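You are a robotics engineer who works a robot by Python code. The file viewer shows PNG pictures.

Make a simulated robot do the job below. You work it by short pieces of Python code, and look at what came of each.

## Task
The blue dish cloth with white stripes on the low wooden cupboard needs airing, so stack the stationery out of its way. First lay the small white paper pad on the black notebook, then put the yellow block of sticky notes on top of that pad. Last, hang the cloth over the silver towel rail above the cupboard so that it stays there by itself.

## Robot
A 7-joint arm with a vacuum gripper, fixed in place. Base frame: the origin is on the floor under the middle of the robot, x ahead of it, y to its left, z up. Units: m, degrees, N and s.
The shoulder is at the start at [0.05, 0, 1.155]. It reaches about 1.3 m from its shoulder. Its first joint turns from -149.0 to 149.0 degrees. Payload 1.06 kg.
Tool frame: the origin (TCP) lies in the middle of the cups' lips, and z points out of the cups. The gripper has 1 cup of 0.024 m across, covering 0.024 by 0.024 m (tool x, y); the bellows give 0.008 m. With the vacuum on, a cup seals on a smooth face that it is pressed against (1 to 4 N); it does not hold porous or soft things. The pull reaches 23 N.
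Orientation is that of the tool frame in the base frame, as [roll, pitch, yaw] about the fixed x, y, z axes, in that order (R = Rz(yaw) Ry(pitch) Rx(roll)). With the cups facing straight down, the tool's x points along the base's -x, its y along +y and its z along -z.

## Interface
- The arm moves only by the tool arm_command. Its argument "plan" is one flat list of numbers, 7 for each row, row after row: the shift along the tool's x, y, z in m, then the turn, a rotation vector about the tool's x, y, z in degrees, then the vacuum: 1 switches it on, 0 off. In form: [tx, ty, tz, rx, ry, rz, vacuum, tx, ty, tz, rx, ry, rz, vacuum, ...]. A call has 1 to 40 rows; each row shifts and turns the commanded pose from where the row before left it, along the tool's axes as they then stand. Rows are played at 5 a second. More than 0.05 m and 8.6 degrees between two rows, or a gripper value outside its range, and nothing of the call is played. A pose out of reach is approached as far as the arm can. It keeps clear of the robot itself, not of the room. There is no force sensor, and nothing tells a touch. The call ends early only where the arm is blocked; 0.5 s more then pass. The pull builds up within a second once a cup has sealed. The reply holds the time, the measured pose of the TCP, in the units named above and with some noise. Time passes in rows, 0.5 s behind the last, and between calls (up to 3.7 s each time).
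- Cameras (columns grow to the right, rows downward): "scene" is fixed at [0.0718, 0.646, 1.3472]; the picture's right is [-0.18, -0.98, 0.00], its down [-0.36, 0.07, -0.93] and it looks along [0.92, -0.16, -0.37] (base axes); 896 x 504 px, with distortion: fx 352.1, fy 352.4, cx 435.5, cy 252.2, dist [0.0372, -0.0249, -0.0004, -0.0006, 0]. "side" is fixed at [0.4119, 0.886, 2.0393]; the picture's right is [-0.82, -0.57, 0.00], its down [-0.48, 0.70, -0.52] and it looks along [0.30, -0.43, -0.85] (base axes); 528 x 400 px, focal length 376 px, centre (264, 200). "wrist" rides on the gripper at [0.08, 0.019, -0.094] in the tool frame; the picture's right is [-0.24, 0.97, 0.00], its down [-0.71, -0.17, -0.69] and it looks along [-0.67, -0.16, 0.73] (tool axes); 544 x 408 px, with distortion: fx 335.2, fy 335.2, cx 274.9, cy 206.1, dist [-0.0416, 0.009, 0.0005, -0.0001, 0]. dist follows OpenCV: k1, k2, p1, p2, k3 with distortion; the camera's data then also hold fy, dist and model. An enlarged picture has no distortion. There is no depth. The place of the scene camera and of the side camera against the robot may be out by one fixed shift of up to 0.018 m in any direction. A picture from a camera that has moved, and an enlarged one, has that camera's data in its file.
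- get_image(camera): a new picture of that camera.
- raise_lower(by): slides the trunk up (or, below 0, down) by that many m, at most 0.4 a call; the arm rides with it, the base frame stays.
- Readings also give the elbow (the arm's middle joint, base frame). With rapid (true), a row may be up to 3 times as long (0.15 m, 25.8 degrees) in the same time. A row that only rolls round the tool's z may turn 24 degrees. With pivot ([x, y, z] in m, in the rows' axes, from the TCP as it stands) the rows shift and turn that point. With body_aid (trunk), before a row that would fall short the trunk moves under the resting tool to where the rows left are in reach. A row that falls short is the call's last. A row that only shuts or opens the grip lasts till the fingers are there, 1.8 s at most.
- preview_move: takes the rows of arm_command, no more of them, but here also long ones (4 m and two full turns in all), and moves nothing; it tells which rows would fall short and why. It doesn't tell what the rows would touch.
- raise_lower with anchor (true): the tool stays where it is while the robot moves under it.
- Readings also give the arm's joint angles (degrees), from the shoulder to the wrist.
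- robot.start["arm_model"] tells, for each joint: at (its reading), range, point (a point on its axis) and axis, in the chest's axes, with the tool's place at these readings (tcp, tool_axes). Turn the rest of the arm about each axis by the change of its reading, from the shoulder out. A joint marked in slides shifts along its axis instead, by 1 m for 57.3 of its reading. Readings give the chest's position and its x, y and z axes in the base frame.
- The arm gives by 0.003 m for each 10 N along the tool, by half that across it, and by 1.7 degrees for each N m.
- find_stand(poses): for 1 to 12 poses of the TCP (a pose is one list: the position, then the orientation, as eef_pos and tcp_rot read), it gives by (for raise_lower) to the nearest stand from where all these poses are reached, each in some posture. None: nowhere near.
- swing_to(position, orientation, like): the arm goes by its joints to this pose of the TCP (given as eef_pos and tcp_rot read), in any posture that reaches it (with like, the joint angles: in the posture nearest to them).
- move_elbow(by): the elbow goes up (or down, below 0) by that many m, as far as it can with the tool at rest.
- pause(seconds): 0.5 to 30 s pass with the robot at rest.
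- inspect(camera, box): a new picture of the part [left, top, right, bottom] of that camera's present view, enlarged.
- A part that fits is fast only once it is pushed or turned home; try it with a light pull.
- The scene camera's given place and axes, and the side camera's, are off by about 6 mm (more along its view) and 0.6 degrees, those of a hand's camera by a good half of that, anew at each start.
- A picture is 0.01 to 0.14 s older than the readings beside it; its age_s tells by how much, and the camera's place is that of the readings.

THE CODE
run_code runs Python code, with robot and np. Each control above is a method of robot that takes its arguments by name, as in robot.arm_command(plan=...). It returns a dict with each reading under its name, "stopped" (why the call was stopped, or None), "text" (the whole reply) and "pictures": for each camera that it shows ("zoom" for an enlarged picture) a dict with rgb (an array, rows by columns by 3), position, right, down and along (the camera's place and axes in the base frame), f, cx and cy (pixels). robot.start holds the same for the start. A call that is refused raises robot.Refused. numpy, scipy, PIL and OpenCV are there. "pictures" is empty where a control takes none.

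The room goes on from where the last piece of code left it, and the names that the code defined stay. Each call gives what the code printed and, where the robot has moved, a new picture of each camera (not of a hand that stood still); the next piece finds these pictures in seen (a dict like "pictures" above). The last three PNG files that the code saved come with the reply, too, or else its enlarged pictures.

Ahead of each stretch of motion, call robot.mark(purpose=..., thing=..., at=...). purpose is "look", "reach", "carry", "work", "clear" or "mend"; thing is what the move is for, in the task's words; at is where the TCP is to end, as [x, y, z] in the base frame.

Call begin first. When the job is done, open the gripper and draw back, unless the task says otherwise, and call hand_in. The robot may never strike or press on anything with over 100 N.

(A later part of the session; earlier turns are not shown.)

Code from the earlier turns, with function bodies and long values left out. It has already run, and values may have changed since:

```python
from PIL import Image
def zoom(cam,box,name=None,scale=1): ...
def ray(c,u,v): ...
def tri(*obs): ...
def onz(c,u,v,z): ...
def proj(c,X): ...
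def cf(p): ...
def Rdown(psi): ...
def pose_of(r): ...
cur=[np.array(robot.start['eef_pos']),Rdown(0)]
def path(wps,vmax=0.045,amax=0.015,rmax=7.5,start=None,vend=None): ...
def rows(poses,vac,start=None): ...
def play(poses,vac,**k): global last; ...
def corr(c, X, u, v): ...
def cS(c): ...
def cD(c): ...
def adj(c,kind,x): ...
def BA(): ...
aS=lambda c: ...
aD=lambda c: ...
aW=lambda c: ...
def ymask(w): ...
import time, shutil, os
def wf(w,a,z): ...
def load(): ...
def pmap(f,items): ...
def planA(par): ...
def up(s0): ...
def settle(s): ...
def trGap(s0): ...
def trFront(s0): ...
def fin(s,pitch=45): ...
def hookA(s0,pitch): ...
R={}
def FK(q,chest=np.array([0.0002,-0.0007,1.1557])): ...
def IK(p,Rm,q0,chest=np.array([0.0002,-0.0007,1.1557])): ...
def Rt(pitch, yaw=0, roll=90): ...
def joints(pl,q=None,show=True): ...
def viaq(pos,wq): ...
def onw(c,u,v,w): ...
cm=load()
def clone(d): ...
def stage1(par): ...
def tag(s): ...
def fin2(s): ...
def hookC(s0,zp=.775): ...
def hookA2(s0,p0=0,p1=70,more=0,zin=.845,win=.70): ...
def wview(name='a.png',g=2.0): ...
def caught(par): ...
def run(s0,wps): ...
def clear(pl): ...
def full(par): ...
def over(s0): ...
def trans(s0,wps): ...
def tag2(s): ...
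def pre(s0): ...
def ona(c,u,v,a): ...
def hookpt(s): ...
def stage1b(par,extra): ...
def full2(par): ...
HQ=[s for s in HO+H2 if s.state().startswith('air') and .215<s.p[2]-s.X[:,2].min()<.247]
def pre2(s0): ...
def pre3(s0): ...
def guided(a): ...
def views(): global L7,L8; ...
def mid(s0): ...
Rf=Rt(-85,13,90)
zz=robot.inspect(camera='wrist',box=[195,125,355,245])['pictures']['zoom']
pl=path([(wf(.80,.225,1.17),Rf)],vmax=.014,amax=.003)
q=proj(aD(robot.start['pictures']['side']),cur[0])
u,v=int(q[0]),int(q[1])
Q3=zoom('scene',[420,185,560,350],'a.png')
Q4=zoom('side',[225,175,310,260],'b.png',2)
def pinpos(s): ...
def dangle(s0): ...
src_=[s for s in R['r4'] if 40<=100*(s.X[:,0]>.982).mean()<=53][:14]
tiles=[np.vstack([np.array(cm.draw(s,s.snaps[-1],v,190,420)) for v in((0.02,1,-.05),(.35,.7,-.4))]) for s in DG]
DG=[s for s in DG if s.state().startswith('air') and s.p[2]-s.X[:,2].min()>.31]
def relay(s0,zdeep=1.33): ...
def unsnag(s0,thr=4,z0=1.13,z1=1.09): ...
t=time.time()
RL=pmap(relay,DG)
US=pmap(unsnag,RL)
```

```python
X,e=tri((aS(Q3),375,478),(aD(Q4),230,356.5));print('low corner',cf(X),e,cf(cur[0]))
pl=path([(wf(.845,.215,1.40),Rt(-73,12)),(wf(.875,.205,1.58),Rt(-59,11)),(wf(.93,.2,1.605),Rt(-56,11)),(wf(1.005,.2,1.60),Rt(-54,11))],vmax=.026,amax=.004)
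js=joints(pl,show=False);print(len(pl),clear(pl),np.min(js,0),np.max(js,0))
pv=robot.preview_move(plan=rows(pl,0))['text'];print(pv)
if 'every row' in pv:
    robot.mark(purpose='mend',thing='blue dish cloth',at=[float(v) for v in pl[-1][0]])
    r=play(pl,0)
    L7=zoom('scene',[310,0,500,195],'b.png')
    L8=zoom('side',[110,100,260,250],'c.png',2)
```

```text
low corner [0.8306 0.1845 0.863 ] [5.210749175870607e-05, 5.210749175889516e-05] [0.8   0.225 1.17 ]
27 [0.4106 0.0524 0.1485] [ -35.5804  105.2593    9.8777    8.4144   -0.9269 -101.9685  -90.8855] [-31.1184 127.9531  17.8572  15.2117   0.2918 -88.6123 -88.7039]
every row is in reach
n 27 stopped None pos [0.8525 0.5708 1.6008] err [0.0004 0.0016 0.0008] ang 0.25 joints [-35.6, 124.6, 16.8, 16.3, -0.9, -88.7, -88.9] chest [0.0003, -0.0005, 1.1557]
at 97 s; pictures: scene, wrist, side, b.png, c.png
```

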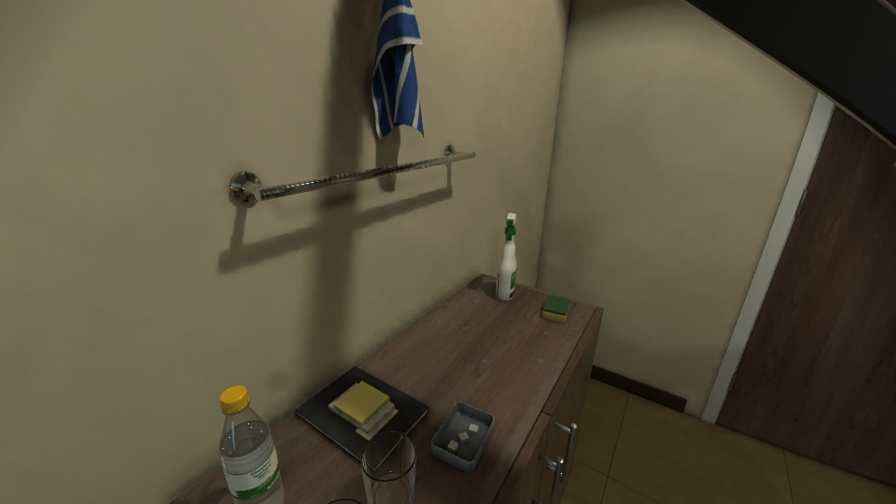

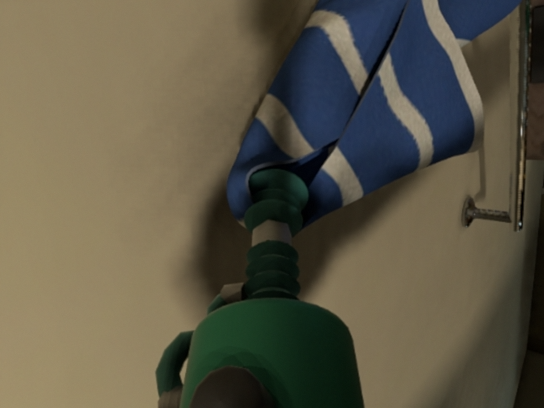

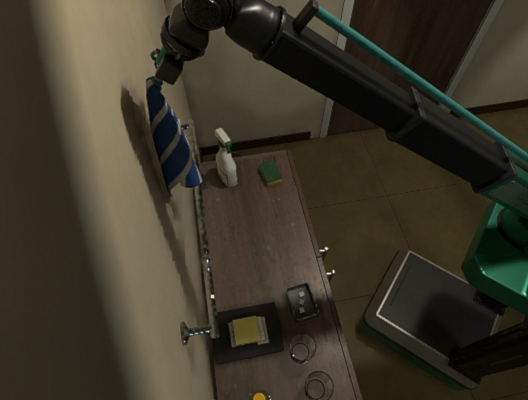

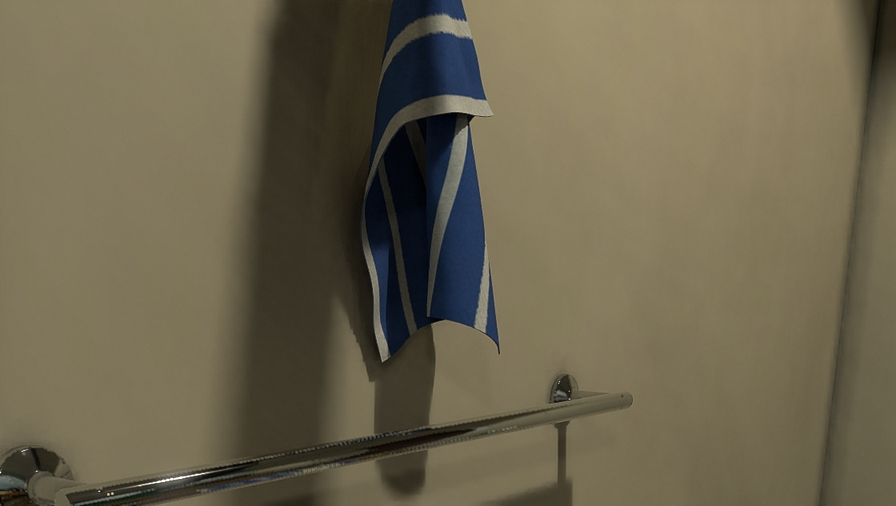

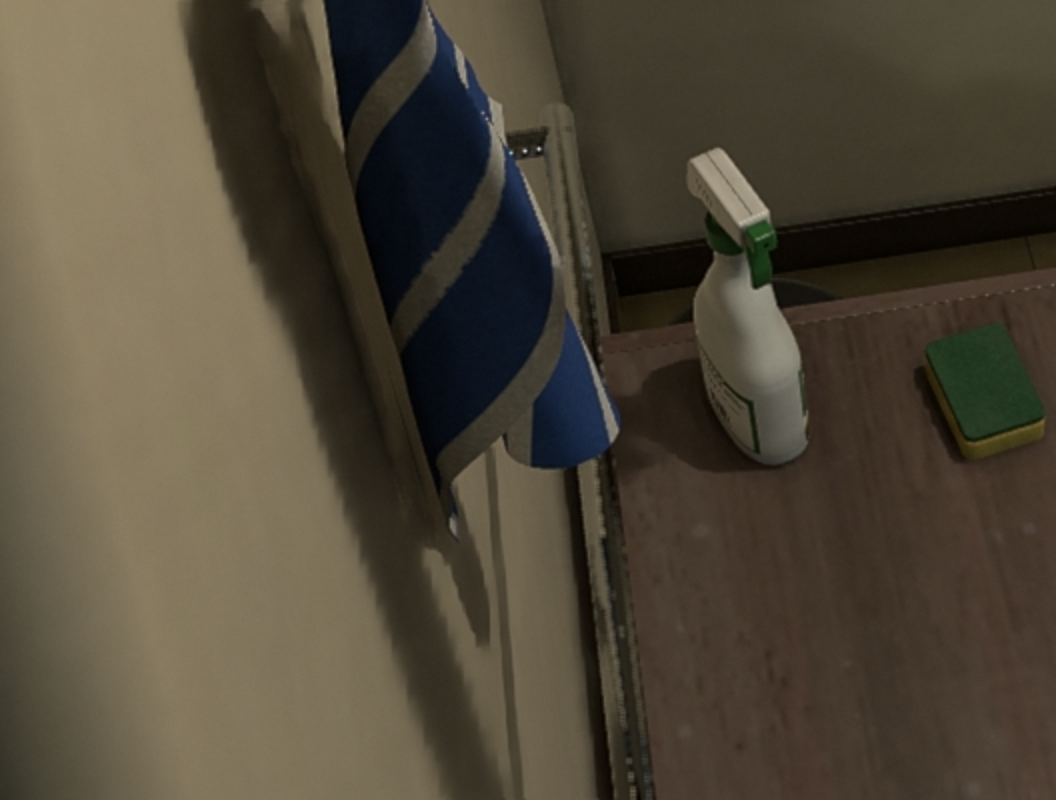

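```python
def epi(cA,uv,cB,poly):
    best=[]
    poly=np.array(poly,float)
    for a,b in zip(poly[:-1],poly[1:]):
        for f in np.linspace(0,1,20):
            q=a+(b-a)*f;X,e=tri((cA,*uv),(cB,*q));best.append((e[0],cf(X),q))
    return min(best,key=lambda x:x[0])
polyS=[(428,317),(440,320),(460,322),(480,332),(497,343),(500,353)]
for uv in[(506,445),(530,465),(560,467),(600,455),(620,425)]:print(uv,epi(aD(L8),(uv[0]/2,uv[1]/2),aS(L7),polyS))
print('left corner',cf(tri((aS(L7),383,362),(aD(L8),457/2,541/2))[0]))
print('front corner',cf(tri((aS(L7),493,115),(aD(L8),490/2,120/2))[0]))
Q3=zoom('scene',[350,30,450,150],'a.png');Image.open('a.png').point(lambda v:min(255,int(v*1.7))).save('a.png')
Q4=zoom('side',[150,130,220,205],'b.png',2);Image.open('b.png').point(lambda v:min(255,int(v*1.7))).save('b.png')
Wc=wview('c.png',1.6)
```

```text
(506, 445) (0.0009034746997586338, array([1.0114, 0.1799, 1.3287]), array([428., 317.]))
(530, 465) (0.001420309411269395, array([1.0016, 0.1677, 1.329 ]), array([428., 317.]))
(560, 467) (7.424130634284082e-05, array([0.99  , 0.1633, 1.3287]), array([434.3158, 318.5789]))
(600, 455) (9.980381234775264e-05, array([0.9726, 0.1676, 1.3268]), array([455.7895, 321.5789]))
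(620, 425) (0.00010871459492995398, array([0.9631, 0.1885, 1.3176]), array([482.6842, 333.7368]))
left corner [1.041  0.1573 1.2948]
front corner [0.9857 0.2319 1.4715]
at 98 s; pictures: a.png, b.png, c.png
```

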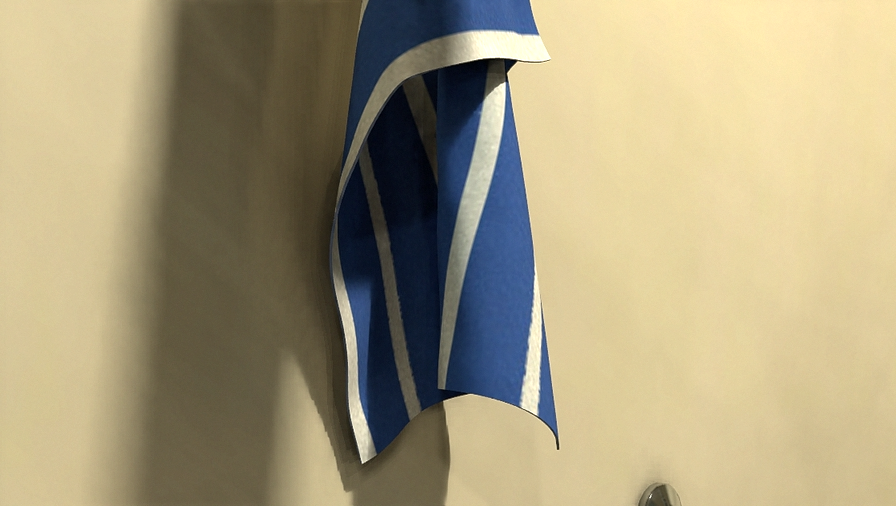

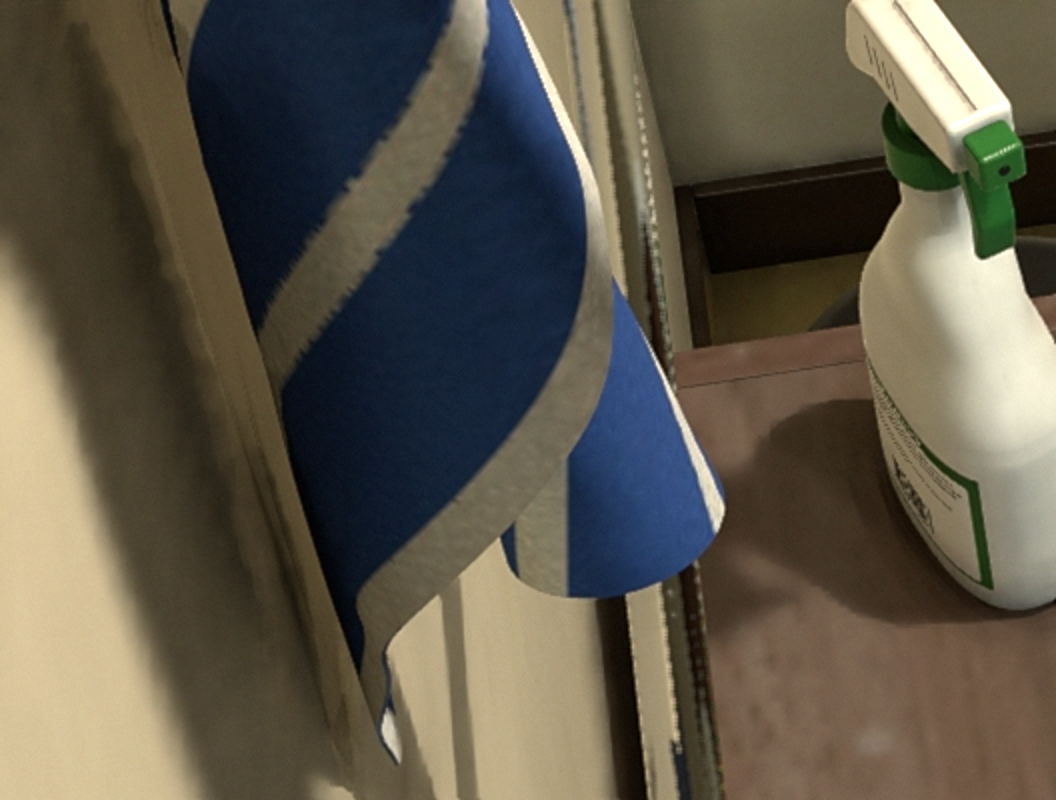

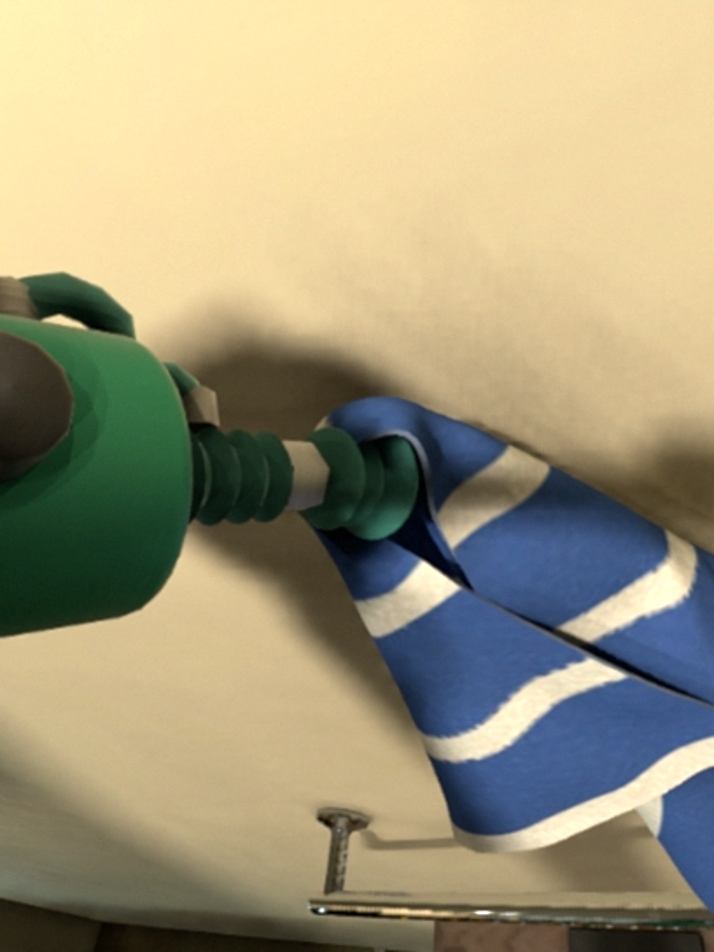

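```python
pl=path([(wf(1.024,.225,1.59),Rt(-53,12)),(wf(1.025,.25,1.562),Rt(-52,13))],vmax=.012,amax=.004)
js=joints(pl,show=False);print(len(pl),clear(pl),np.max(js,0))
robot.mark(purpose='mend',thing='blue dish cloth',at=[float(v) for v in pl[-1][0]])
r=play(pl,0)
def views2(b1,b2):
    global Q3,Q4
    Q3=zoom('scene',b1,'a.png');Image.open('a.png').point(lambda v:min(255,int(v*1.6))).save('a.png')
    Q4=zoom('side',b2,'b.png',2);Image.open('b.png').point(lambda v:min(255,int(v*1.6))).save('b.png')
views2([355,50,465,180],[140,110,230,205])
```

```text
8 [0.7863 0.0304 0.3358] [-32.9011 124.4882  18.169   15.4773  -0.5555 -83.9949 -88.7327]
n 8 stopped None pos [0.9029 0.5483 1.5628] err [0.0013 0.0003 0.0008] ang 0.41 joints [-32.9, 122.0, 16.8, 16.3, -0.5, -84.3, -89.2] chest [0.0002, -0.0006, 1.1557]
at 101 s; pictures: scene, wrist, side, a.png, b.png
```

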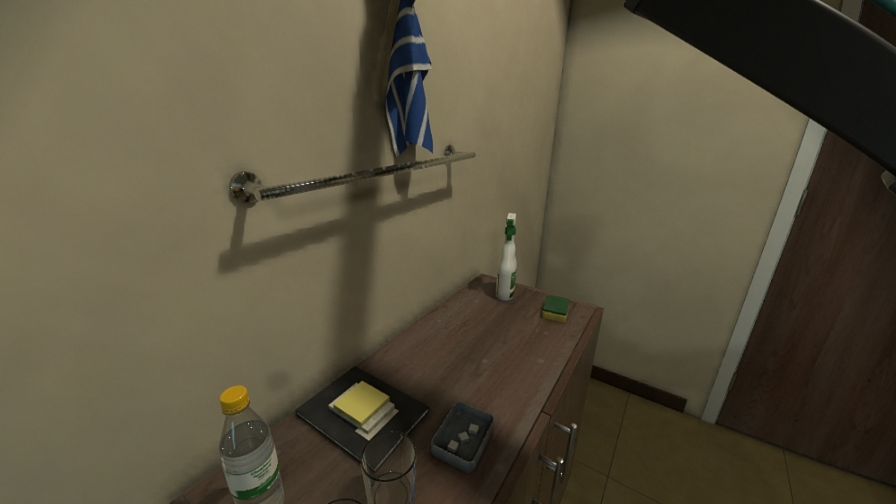

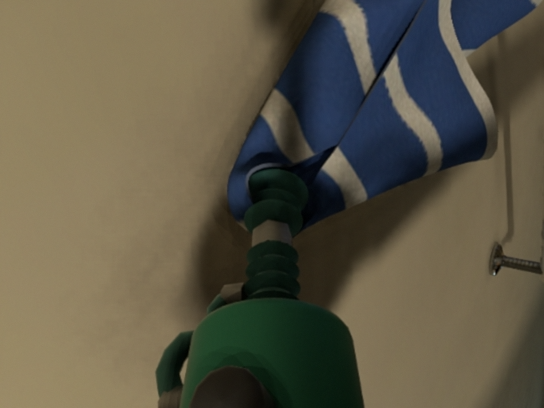

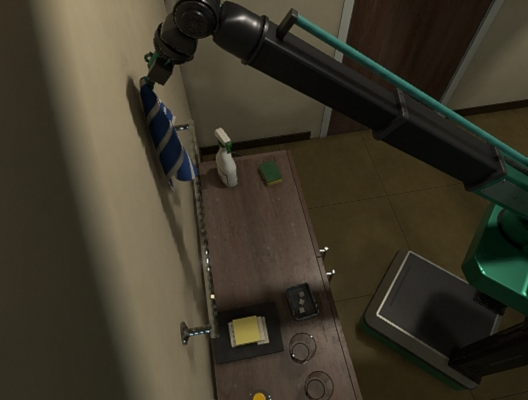

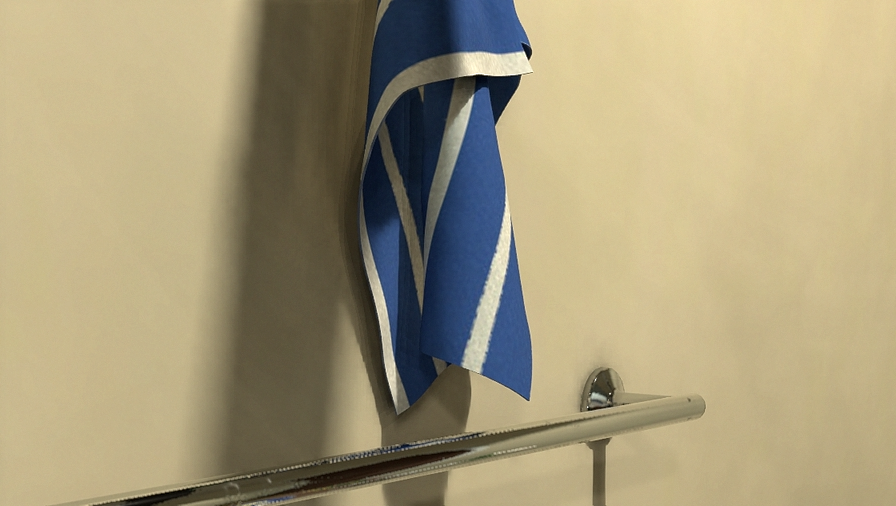

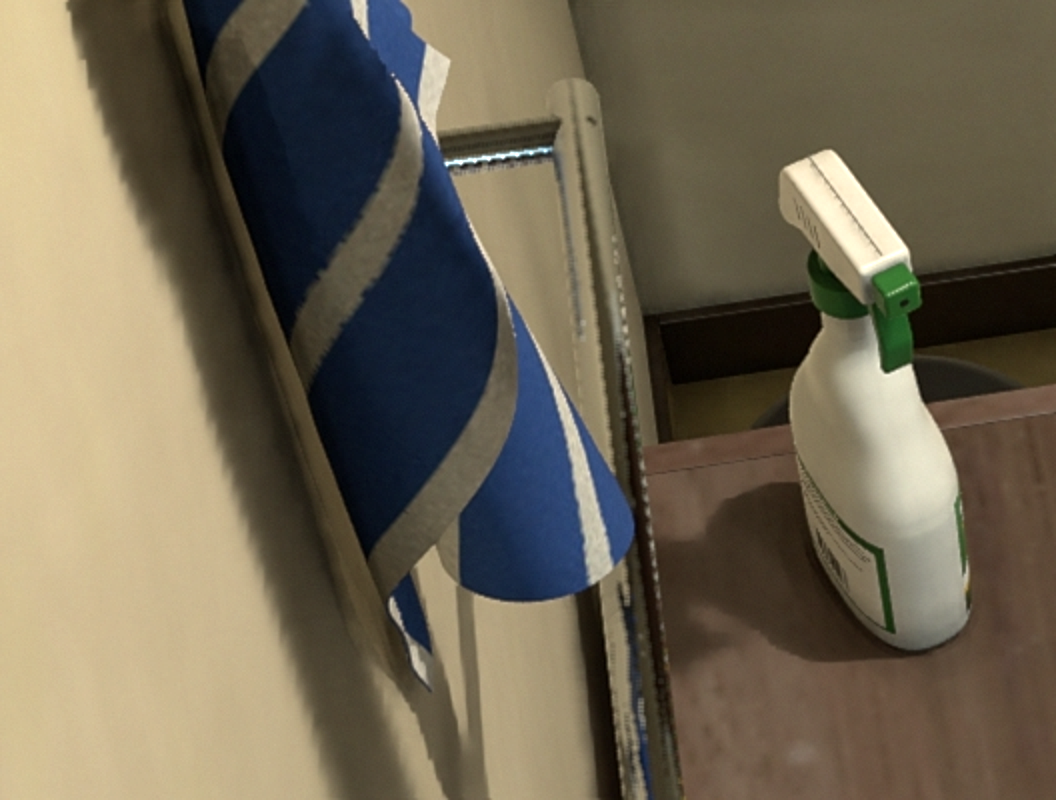

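```python
polyS=[(420,352),(445,362),(475,371),(500,384),(530,402)]
for uv in[(458,585),(500,600),(560,597),(600,580),(625,555),(634,525)]:print(uv,epi(aD(Q4),(uv[0]/2,uv[1]/2),aS(Q3),polyS))
print('stripe end',cf(tri((aS(Q3),473,371),(aD(Q4),300,289))[0]))
print('left corner',cf(tri((aS(Q3),399,415),(aD(Q4),215,345))[0]))
print([onw(aS(Q3),530,402,w) for w in(.97,.98,.99,1.0)])
```

```text
(458, 585) (8.395845027895901e-05, array([1.0268, 0.221 , 1.2896]), array([426.5789, 354.6316]))
(500, 600) (9.814827760035835e-05, array([1.0153, 0.2139, 1.2889]), array([434.4737, 357.7895]))
(560, 597) (1.9233790736792864e-05, array([0.9984, 0.2144, 1.2852]), array([459.2105, 366.2632]))
(600, 580) (3.214057608015373e-05, array([0.9869, 0.2219, 1.2802]), array([484.2105, 375.7895]))
(625, 555) (9.753780490448333e-05, array([0.9795, 0.2355, 1.2721]), array([509.4737, 389.6842]))
(634, 525) (0.00039498406151558833, array([0.9767, 0.2517, 1.2643]), array([530., 402.]))
stripe end [0.9882 0.2176 1.2839]
left corner [1.0417 0.2106 1.2559]
[array([0.97  , 0.2417, 1.2655]), array([0.98  , 0.2557, 1.2636]), array([0.99  , 0.2698, 1.2618]), array([1.    , 0.2838, 1.2599])]
at 101 s; pictures: none, as the robot has not moved
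```

```python
pl=path([(wf(1.031,.275,1.562),Rt(-50,-8)),(wf(1.031,.282,1.545),Rt(-50,-12)),(wf(1.029,.28,1.51),Rt(-50,-12))],vmax=.01,amax=.004,rmax=5)
js=joints(pl,show=False);print(len(pl),clear(pl),np.max(js,0),np.min(js,0))
pv=robot.preview_move(plan=rows(pl,0))['text'];print(pv)
if 'every row' in pv:
    robot.mark(purpose='mend',thing='blue dish cloth',at=[float(v) for v in pl[-1][0]])
    r=play(pl,0)
    views2([360,60,480,200],[140,105,230,200])
```

```text
12 [0.733  0.0327 0.2826] [-27.7283 121.9424  18.1059  15.4235  18.4297 -82.951  -91.143 ] [ -32.4949  118.7979   17.3925   14.8158    0.8657  -84.4393 -115.5131]
every row is in reach
n 12 stopped None pos [0.9265 0.5309 1.5113] err [0.0009 0.0013 0.0013] ang 0.17 joints [-27.8, 118.8, 16.4, 15.9, 18.4, -83.0, -115.6] chest [0.0002, -0.0006, 1.1557]
at 104 s; pictures: scene, wrist, side, a.png, b.png
```

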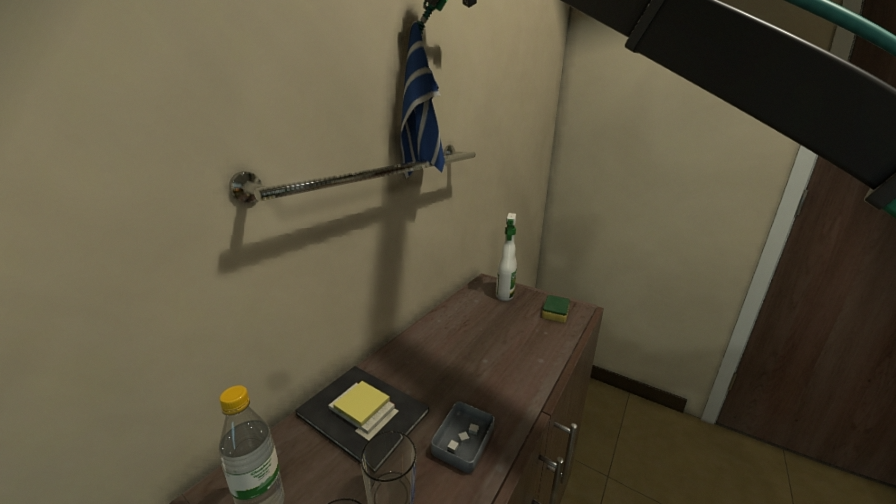

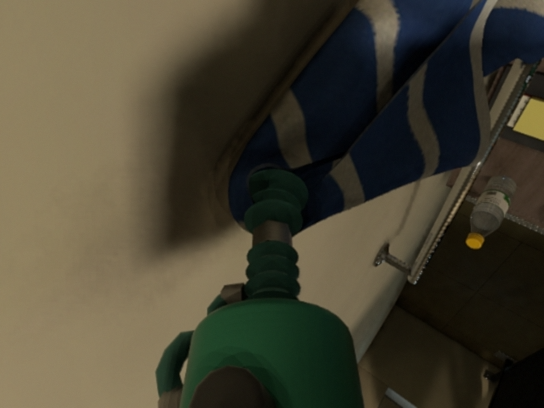

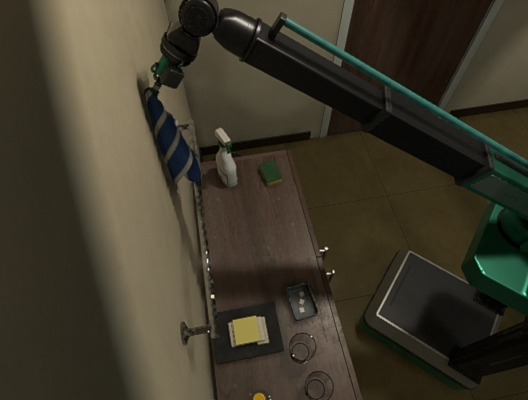

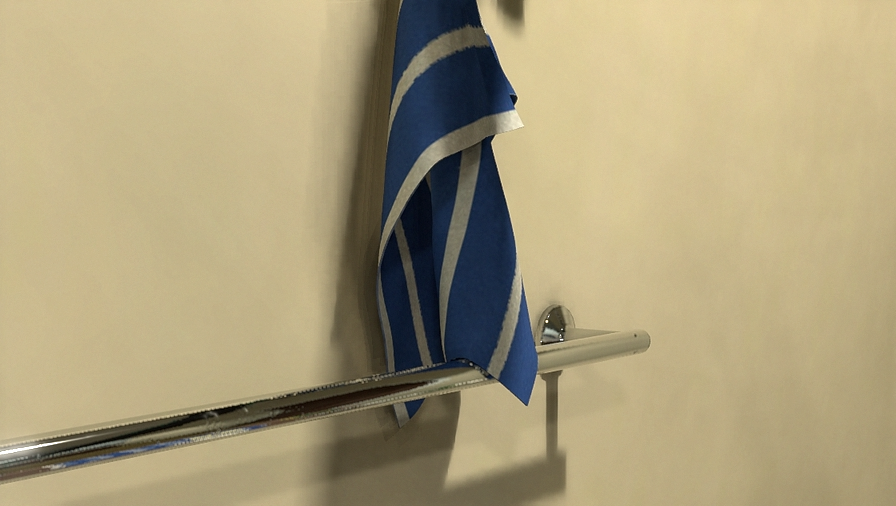

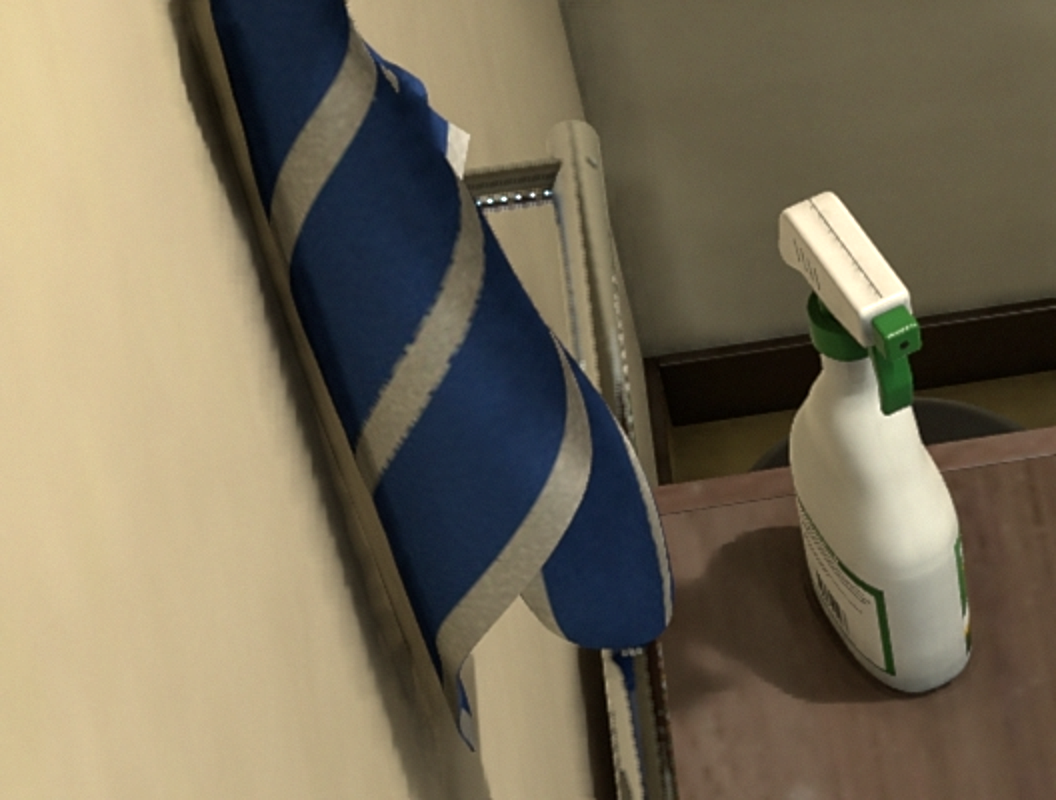

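```python
print([onw(aS(Q3),528,407,w) for w in(.96,.97)],onw(aS(Q3),462,359,.982))
def straddle(s0):
    s=clone(s0);s.snaps=[];N=s.N
    s.move((.86,.2,1.59),cm.U(-60),v=.25,snap=False);s.move((1.005,.2,1.60),cm.U(-54),v=.12,snap=False)
    ids=[(N-1)*N+int(round(v/s.h)) for v in(0,.10,.155,.20,.30)]
    T1=np.array([[1.042,.21,1.256],[1.04,.29,1.29],[1.03,.225,1.29],[1.005,.212,1.287],[.977,.255,1.264]]);T1[4]=[.974,.27,1.262]
    T2=T1+[0,.03,-.05];T2[3]=[1.0,.235,1.25];T2[4]=[.966,.285,1.215]
    def go(p,Ta,Tb,T,k):
        p0=s.p.copy();n=int(T/s.dt)
        for i in range(n):
            f=(i+1)/n;f=f*f*(3-2*f)
            s.V[ids]+=s.dt*np.clip(k*(Ta+(Tb-Ta)*f-s.X[ids])-60*s.V[ids],-200,200);s.step(p0+(np.array(p)-p0)*f,s.u)
    go((1.025,.25,1.562),s.X[ids].copy(),T1,1.2,3000);go((1.029,.28,1.51),T1,T2,.8,3000);s.move(s.p,T=.6);s.dev=np.linalg.norm(s.X[ids]-T2,axis=1);return s
def dangle2(s0):
    s=clone(s0);s.snaps=[];s.cam=False;N=s.N
    s.X=np.c_[.72+s.uv[:,0],.05+s.uv[:,1],np.full(N*N,1.2)-s.uv[:,0]*.05-(s.uv[:,1]-.15)**2*.3];s.V*=0
    s.pin=int(np.argmin(np.linalg.norm(s.U-[0,.15],axis=1)));q=s.S[s.pin]@s.X;s.jump(q-np.array([.013,0,.011]),cm.U(-85))
    for i in range(int(1.6/s.dt)): s.step(s.p,s.u);s.V*=1-6*s.dt
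    return s
t=time.time();DG2=pmap(dangle2,HQ[:14]);ST=pmap(straddle,DG2);print(time.time()-t)
for s in ST:print(np.round(s.dev,3),s.X[-1].round(3),s.X[(s.N-1)*s.N].round(3))
tiles=[np.vstack([np.array(cm.draw(s,s.snaps[-1],v,190,480)) for v in((0.02,1,-.05),(.5,.68,-.05))]) for s in ST]
Image.fromarray(np.vstack([np.hstack(tiles[:7]),np.hstack(tiles[7:14])])).save('c.png')
```

```text
[array([0.96  , 0.2714, 1.2207]), array([0.97  , 0.2863, 1.2178])] [0.982  0.2316 1.2526]
42.04625678062439
[0.064 0.073 0.051 0.04  0.051] [1.01  0.292 1.239] [1.008 0.186 1.203]
[0.051 0.06  0.049 0.065 0.096] [1.038 0.343 1.189] [0.996 0.256 1.192]
[0.069 0.124 0.035 0.043 0.083] [1.043 0.297 1.186] [0.993 0.281 1.181]
[0.042 0.092 0.032 0.042 0.057] [1.015 0.286 1.185] [1.005 0.224 1.197]
[0.038 0.113 0.038 0.096 0.063] [1.003 0.332 1.195] [1.009 0.256 1.198]
[0.034 0.066 0.027 0.015 0.011] [0.957 0.279 1.219] [1.01  0.246 1.199]
[0.052 0.137 0.046 0.008 0.04 ] [0.962 0.278 1.255] [1.005 0.265 1.179]
[0.043 0.051 0.053 0.043 0.053] [1.011 0.272 1.189] [1.012 0.212 1.195]
[0.047 0.096 0.022 0.008 0.034] [0.958 0.254 1.203] [1.037 0.284 1.19 ]
[0.048 0.129 0.032 0.063 0.093] [1.002 0.369 1.199] [0.998 0.243 1.185]
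[0.045 0.041 0.045 0.011 0.028] [0.967 0.258 1.212] [1.005 0.214 1.2  ]
[0.033 0.019 0.019 0.023 0.031] [0.945 0.263 1.213] [1.046 0.208 1.199]
[0.044 0.074 0.054 0.047 0.07 ] [1.035 0.283 1.203] [1.002 0.25  1.192]
[0.049 0.127 0.029 0.065 0.1  ] [1.033 0.355 1.193] [0.997 0.234 1.187]
at 104 s; pictures: c.png
```

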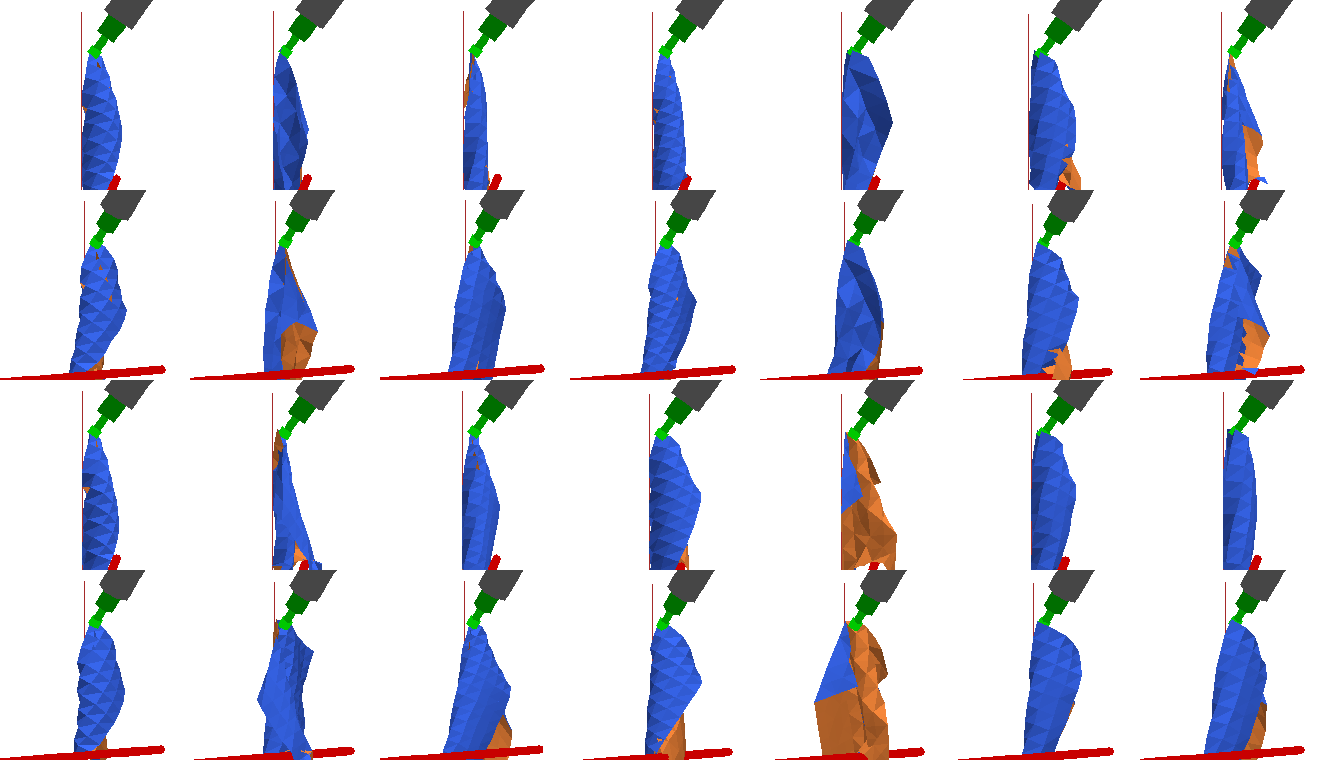

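```python
SS=[s for s in ST if s.X[-1,0]<.975]
def low(s0,wps):
    s=clone(s0);s.snaps=s.snaps[-1:]
    for p in wps:s.move(p,v=.08)
    return s
LV={'straight':[(1.029,.28,1.45),(1.029,.28,1.39),(1.027,.28,1.33)],'left':[(1.029,.21,1.48),(1.029,.17,1.42),(1.027,.17,1.33)],'right':[(1.029,.33,1.47),(1.029,.33,1.40),(1.027,.30,1.33)],'farleft':[(1.029,.16,1.50),(1.029,.10,1.46),(1.027,.17,1.33)]}
out=[]
for nm,w in LV.items():
    R[nm]=pmap(lambda s:low(s,w),SS);print(nm,[(int(100*(s.X[:,0]>.982).mean()),s.X[-1].round(2).tolist()) for s in R[nm]])
    out.append(np.hstack([np.array(cm.draw(s,s.snaps[i],(.5,.68,-.05),140,330)) for s in R[nm] for i in(2,3)]))
Image.fromarray(np.vstack(out)).save('a.png')
```

```text
straight [(86, [0.95, 0.23, 1.11]), (100, [1.04, 0.3, 1.0]), (100, [0.99, 0.27, 1.01]), (72, [0.95, 0.24, 1.18]), (80, [0.97, 0.28, 1.21])]
left [(88, [1.01, 0.3, 1.19]), (100, [1.04, 0.19, 1.0]), (97, [1.01, 0.16, 1.01]), (78, [0.96, 0.27, 1.18]), (73, [0.97, 0.22, 1.22])]
right [(96, [1.0, 0.21, 1.26]), (100, [1.04, 0.33, 1.0]), (100, [0.99, 0.3, 1.01]), (62, [0.97, 0.22, 1.18]), (76, [0.98, 0.26, 1.2])]
farleft [(96, [0.98, 0.14, 1.08]), (96, [1.02, 0.16, 1.0]), (81, [0.96, 0.22, 1.22]), (79, [0.9, 0.21, 1.23]), (77, [0.94, 0.21, 1.18])]
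at 104 s; pictures: a.png
```

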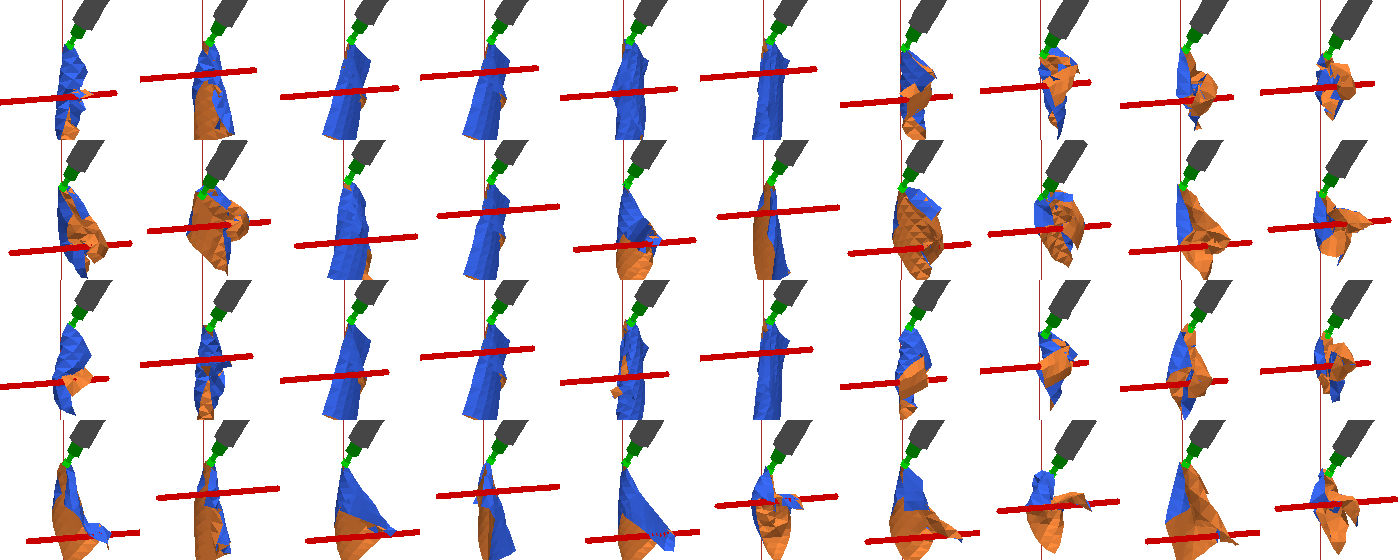

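```python
pl=path([(wf(1.029,.265,1.42),Rt(-48,-2))],vmax=.014,amax=.005,rmax=5)
robot.mark(purpose='mend',thing='blue dish cloth',at=[float(v) for v in pl[-1][0]])
r=play(pl,0)
views2([350,65,490,235],[145,115,240,215])
```

```text
n 9 stopped None pos [0.9156 0.5406 1.4197] err [ 0.0006  0.0004 -0.0003] ang 0.24 joints [-29.8, 114.5, 14.7, 14.2, 12.2, -74.0, -106.4] chest [0.0001, -0.0005, 1.1557]
at 106 s; pictures: scene, wrist, side, a.png, b.png
```

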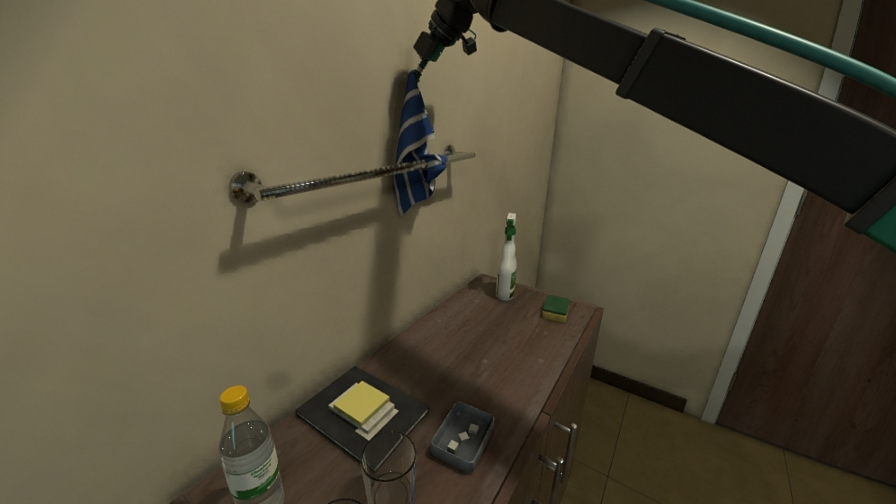

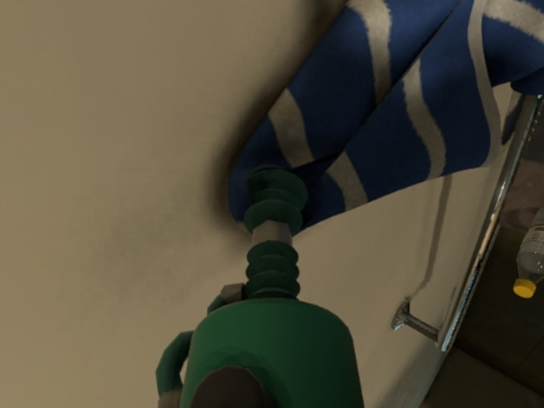

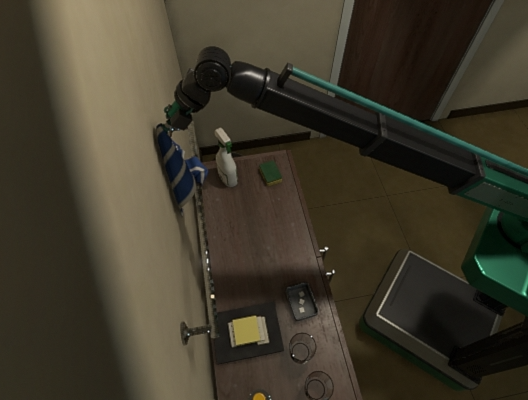

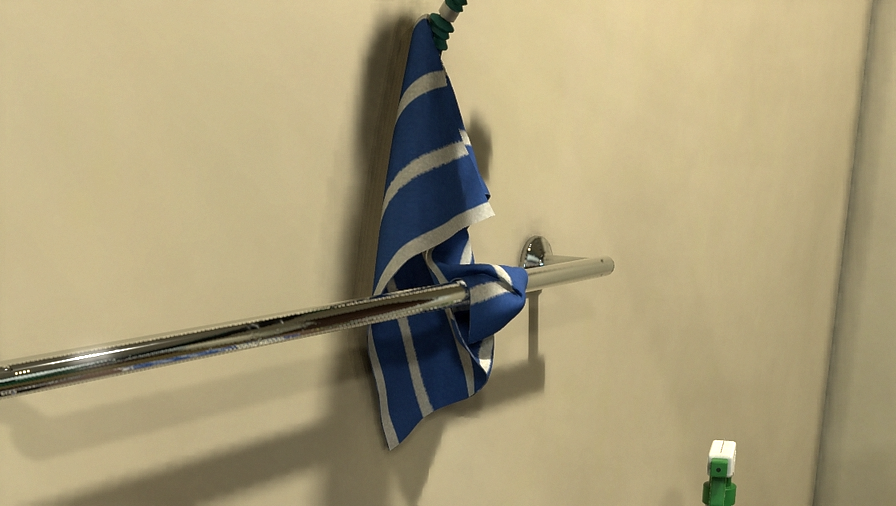

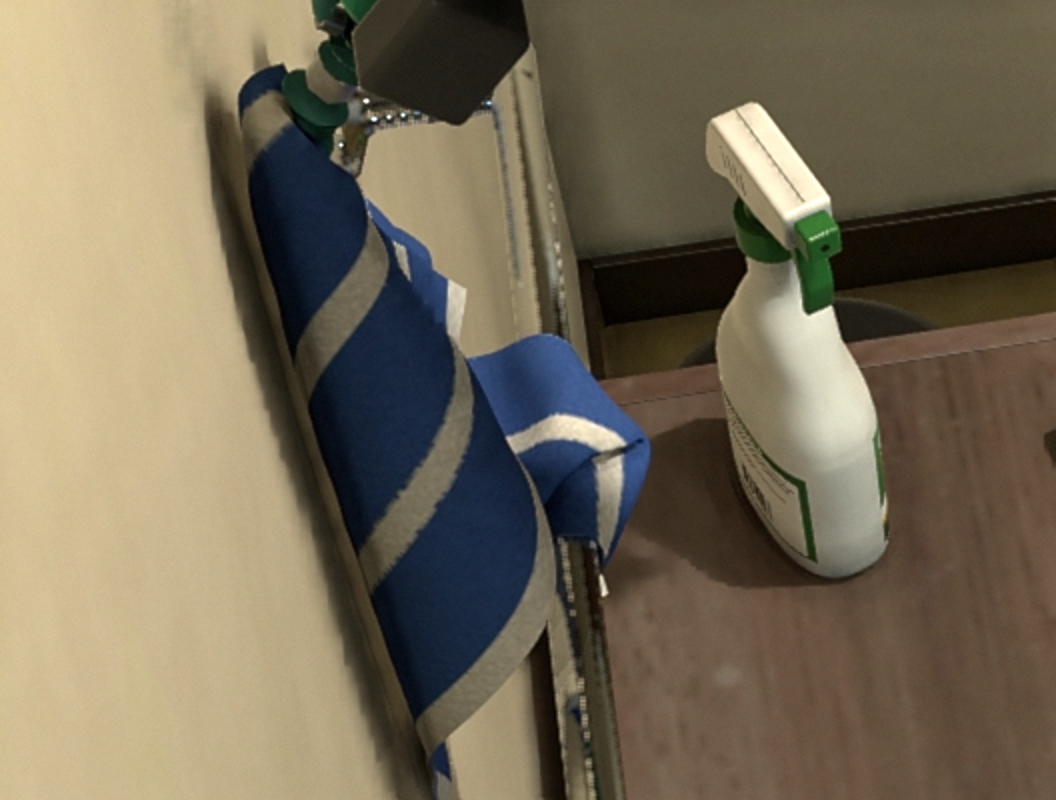

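```python
print('crossing',onw(aS(Q3),466,283,.982),onw(aS(Q3),520,268,.982),'left corner',onw(aS(Q3),392,450,1.04),'tip piece',onw(aS(Q3),472,345,.972))
cand=[s for nm in LV for s in R[nm] if s.X[-1,2]>1.15];print(len(cand))
def pullout(s0,a1,z):
    s=clone(s0);s.snaps=s.snaps[-1:];s.Fm=0
    s.move((1.029,.2,z),v=.12,snap=False)
    for a in np.linspace(.2,a1,6)[1:]:
        s.move((1.029,a,z),v=.12,snap=False);s.Fm=max(s.Fm,np.linalg.norm(4e5*(s.pinpos()-s.S[s.pin]@s.X))/(9.81*s.N**2))
    s.move(s.p,T=.5);s.move((1.029,.16,z),v=.12);return s
for a1,z in((.05,1.35),(-.03,1.35),(.03,1.40)):
    o=pmap(lambda s:pullout(s,a1,z),cand);print(a1,z,[(int(100*(s.X[:,0]>.982).mean()),round(s.X[-1,2],2).item(),round(s.Fm,1).item()) for s in o])
```

```text
crossing [0.982  0.2398 1.2499] [0.982  0.3127 1.2541] left corner [1.04   0.2166 1.1167] tip piece [0.972  0.2332 1.2058]
11
0.05 1.35 [(76, 1.18, 0.8), (97, 1.26, 0.7), (93, 1.06, 0.6), (85, 1.21, 0.7), (87, 1.08, 0.6), (96, 1.05, 1.0), (68, 1.21, 0.9), (90, 1.04, 1.1), (95, 1.03, 1.1), (85, 1.27, 0.5), (86, 1.23, 0.6)]
-0.03 1.35 [(93, 1.05, 0.7), (81, 1.21, 0.7), (97, 1.05, 1.1), (98, 1.05, 0.6), (91, 1.08, 1.0), (96, 1.05, 1.0), (71, 1.2, 0.8), (100, 1.04, 1.2), (95, 1.03, 1.1), (70, 1.24, 0.7), (94, 1.04, 0.7)]
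0.03 1.4 [(75, 1.21, 0.7), (97, 1.26, 0.7), (71, 1.19, 0.6), (76, 1.17, 0.8), (88, 1.14, 0.9), (92, 1.09, 1.0), (82, 1.18, 0.9), (95, 1.1, 0.8), (97, 1.09, 1.0), (66, 1.2, 0.7), (75, 1.18, 0.8)]
at 106 s; pictures: none, as the robot has not moved
```

```python
pl=path([(wf(1.027,.225,1.36),Rt(-47,0)),(wf(1.024,.15,1.335),Rt(-46,0)),(wf(1.024,.07,1.335),Rt(-46,0))],vmax=.018,amax=.005,rmax=5)
print(clear(pl))
robot.mark(purpose='mend',thing='blue dish cloth',at=[float(v) for v in pl[-1][0]])
r=play(pl,0)
views2([290,100,480,280],[155,140,265,260])
```

```text
[0.5552 0.0373 0.1047]
n 16 stopped None pos [0.7731 0.6754 1.335 ] err [-0.0005  0.0008  0.    ] ang 0.41 joints [-42.7, 110.5, 12.7, 12.2, 1.6, -66.8, -92.3] chest [0.0002, -0.0005, 1.1557]
at 110 s; pictures: scene, wrist, side, a.png, b.png
```

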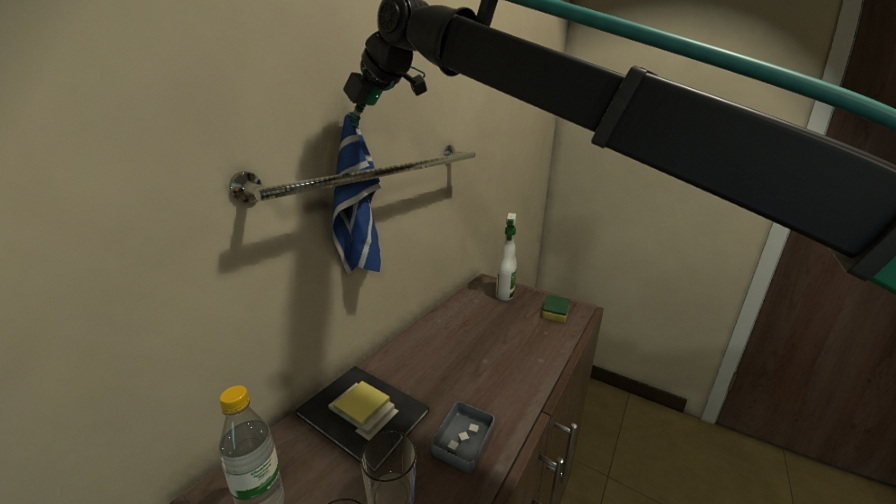

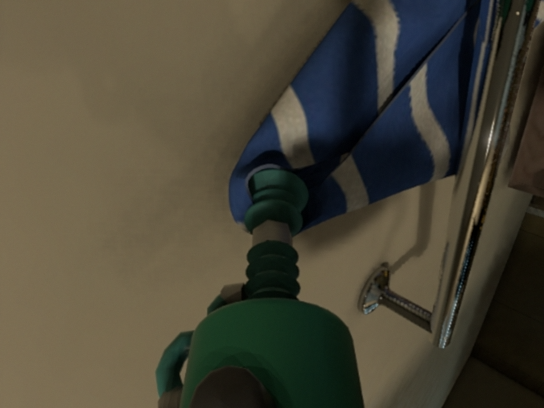

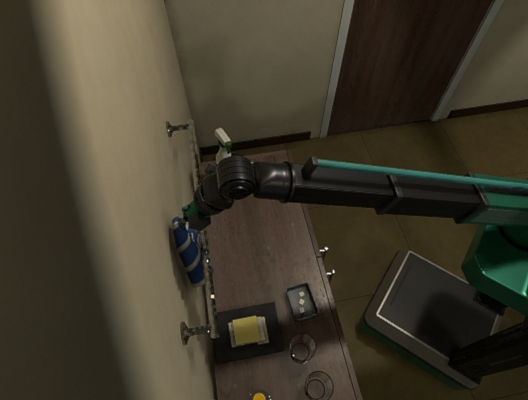

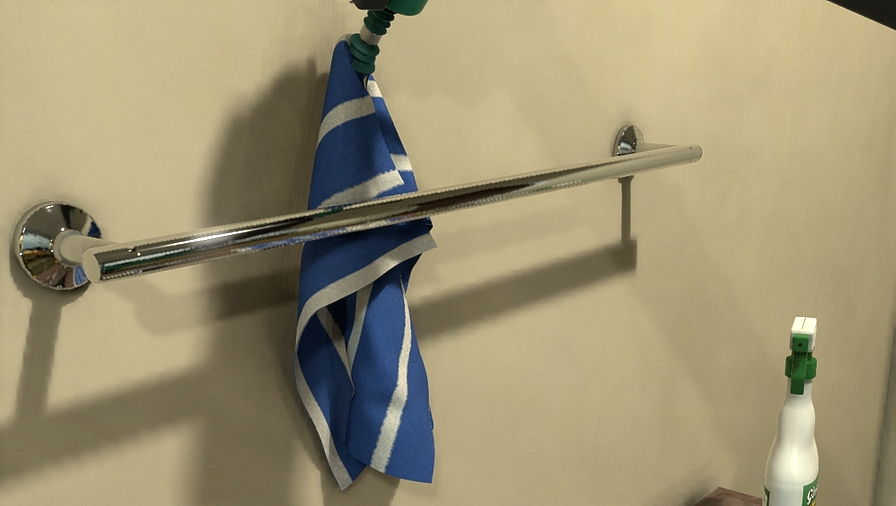

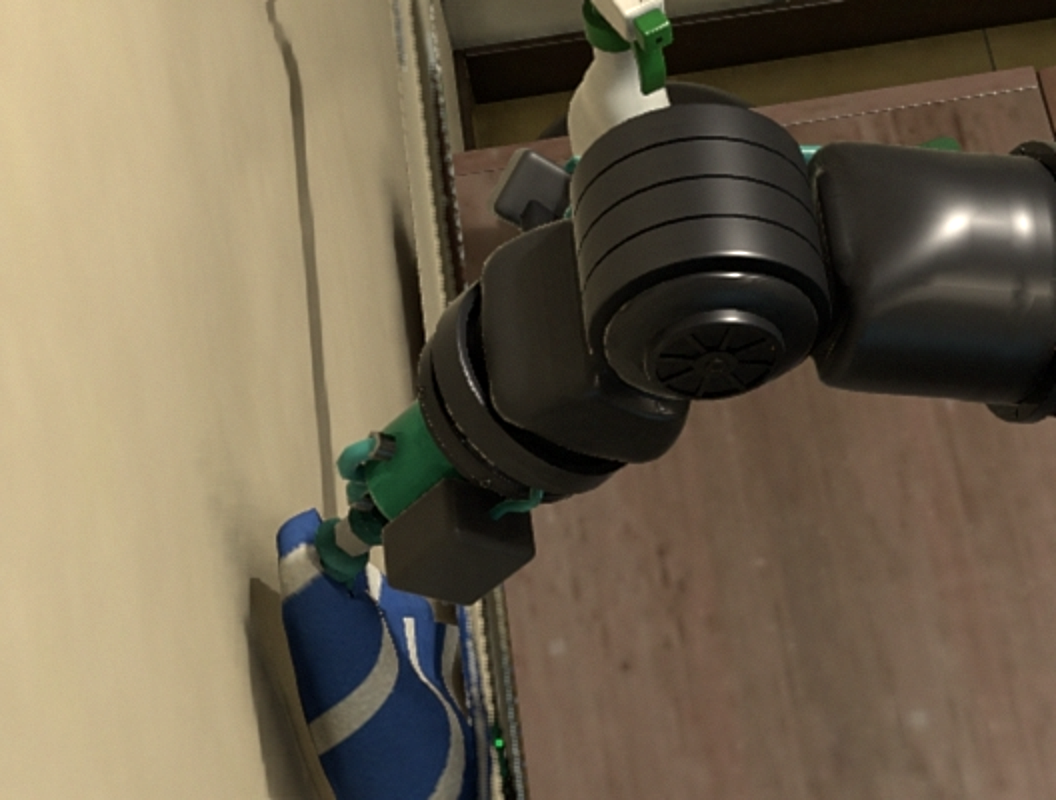

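```python
pl=path([(wf(1.0,.145,1.335),Rt(-44,3)),(wf(.945,.175,1.325),Rt(-38,5)),(wf(.885,.18,1.295),Rt(-30,5)),(wf(.858,.18,1.25),Rt(-24,5))],vmax=.016,amax=.005,rmax=5)
print(clear(pl),joints(pl,show=False)[-1])
robot.mark(purpose='carry',thing='blue dish cloth',at=[float(v) for v in pl[-1][0]])
r=play(pl,0)
views2([350,130,490,265],[165,150,275,250]);Wc=wview('c.png',1.6)
```

```text
[0.4493 0.0438 0.1041] [-33.743  104.6646   6.2513   5.3252   9.0799 -39.1455 -99.6223]
n 19 stopped None pos [0.7343 0.4802 1.2514] err [0.0003 0.0008 0.0014] ang 0.1 joints [-33.7, 104.7, 6.0, 5.6, 9.1, -39.2, -99.7] chest [0.0002, -0.0005, 1.1557]
at 115 s; pictures: scene, wrist, side, a.png, b.png, c.png
```

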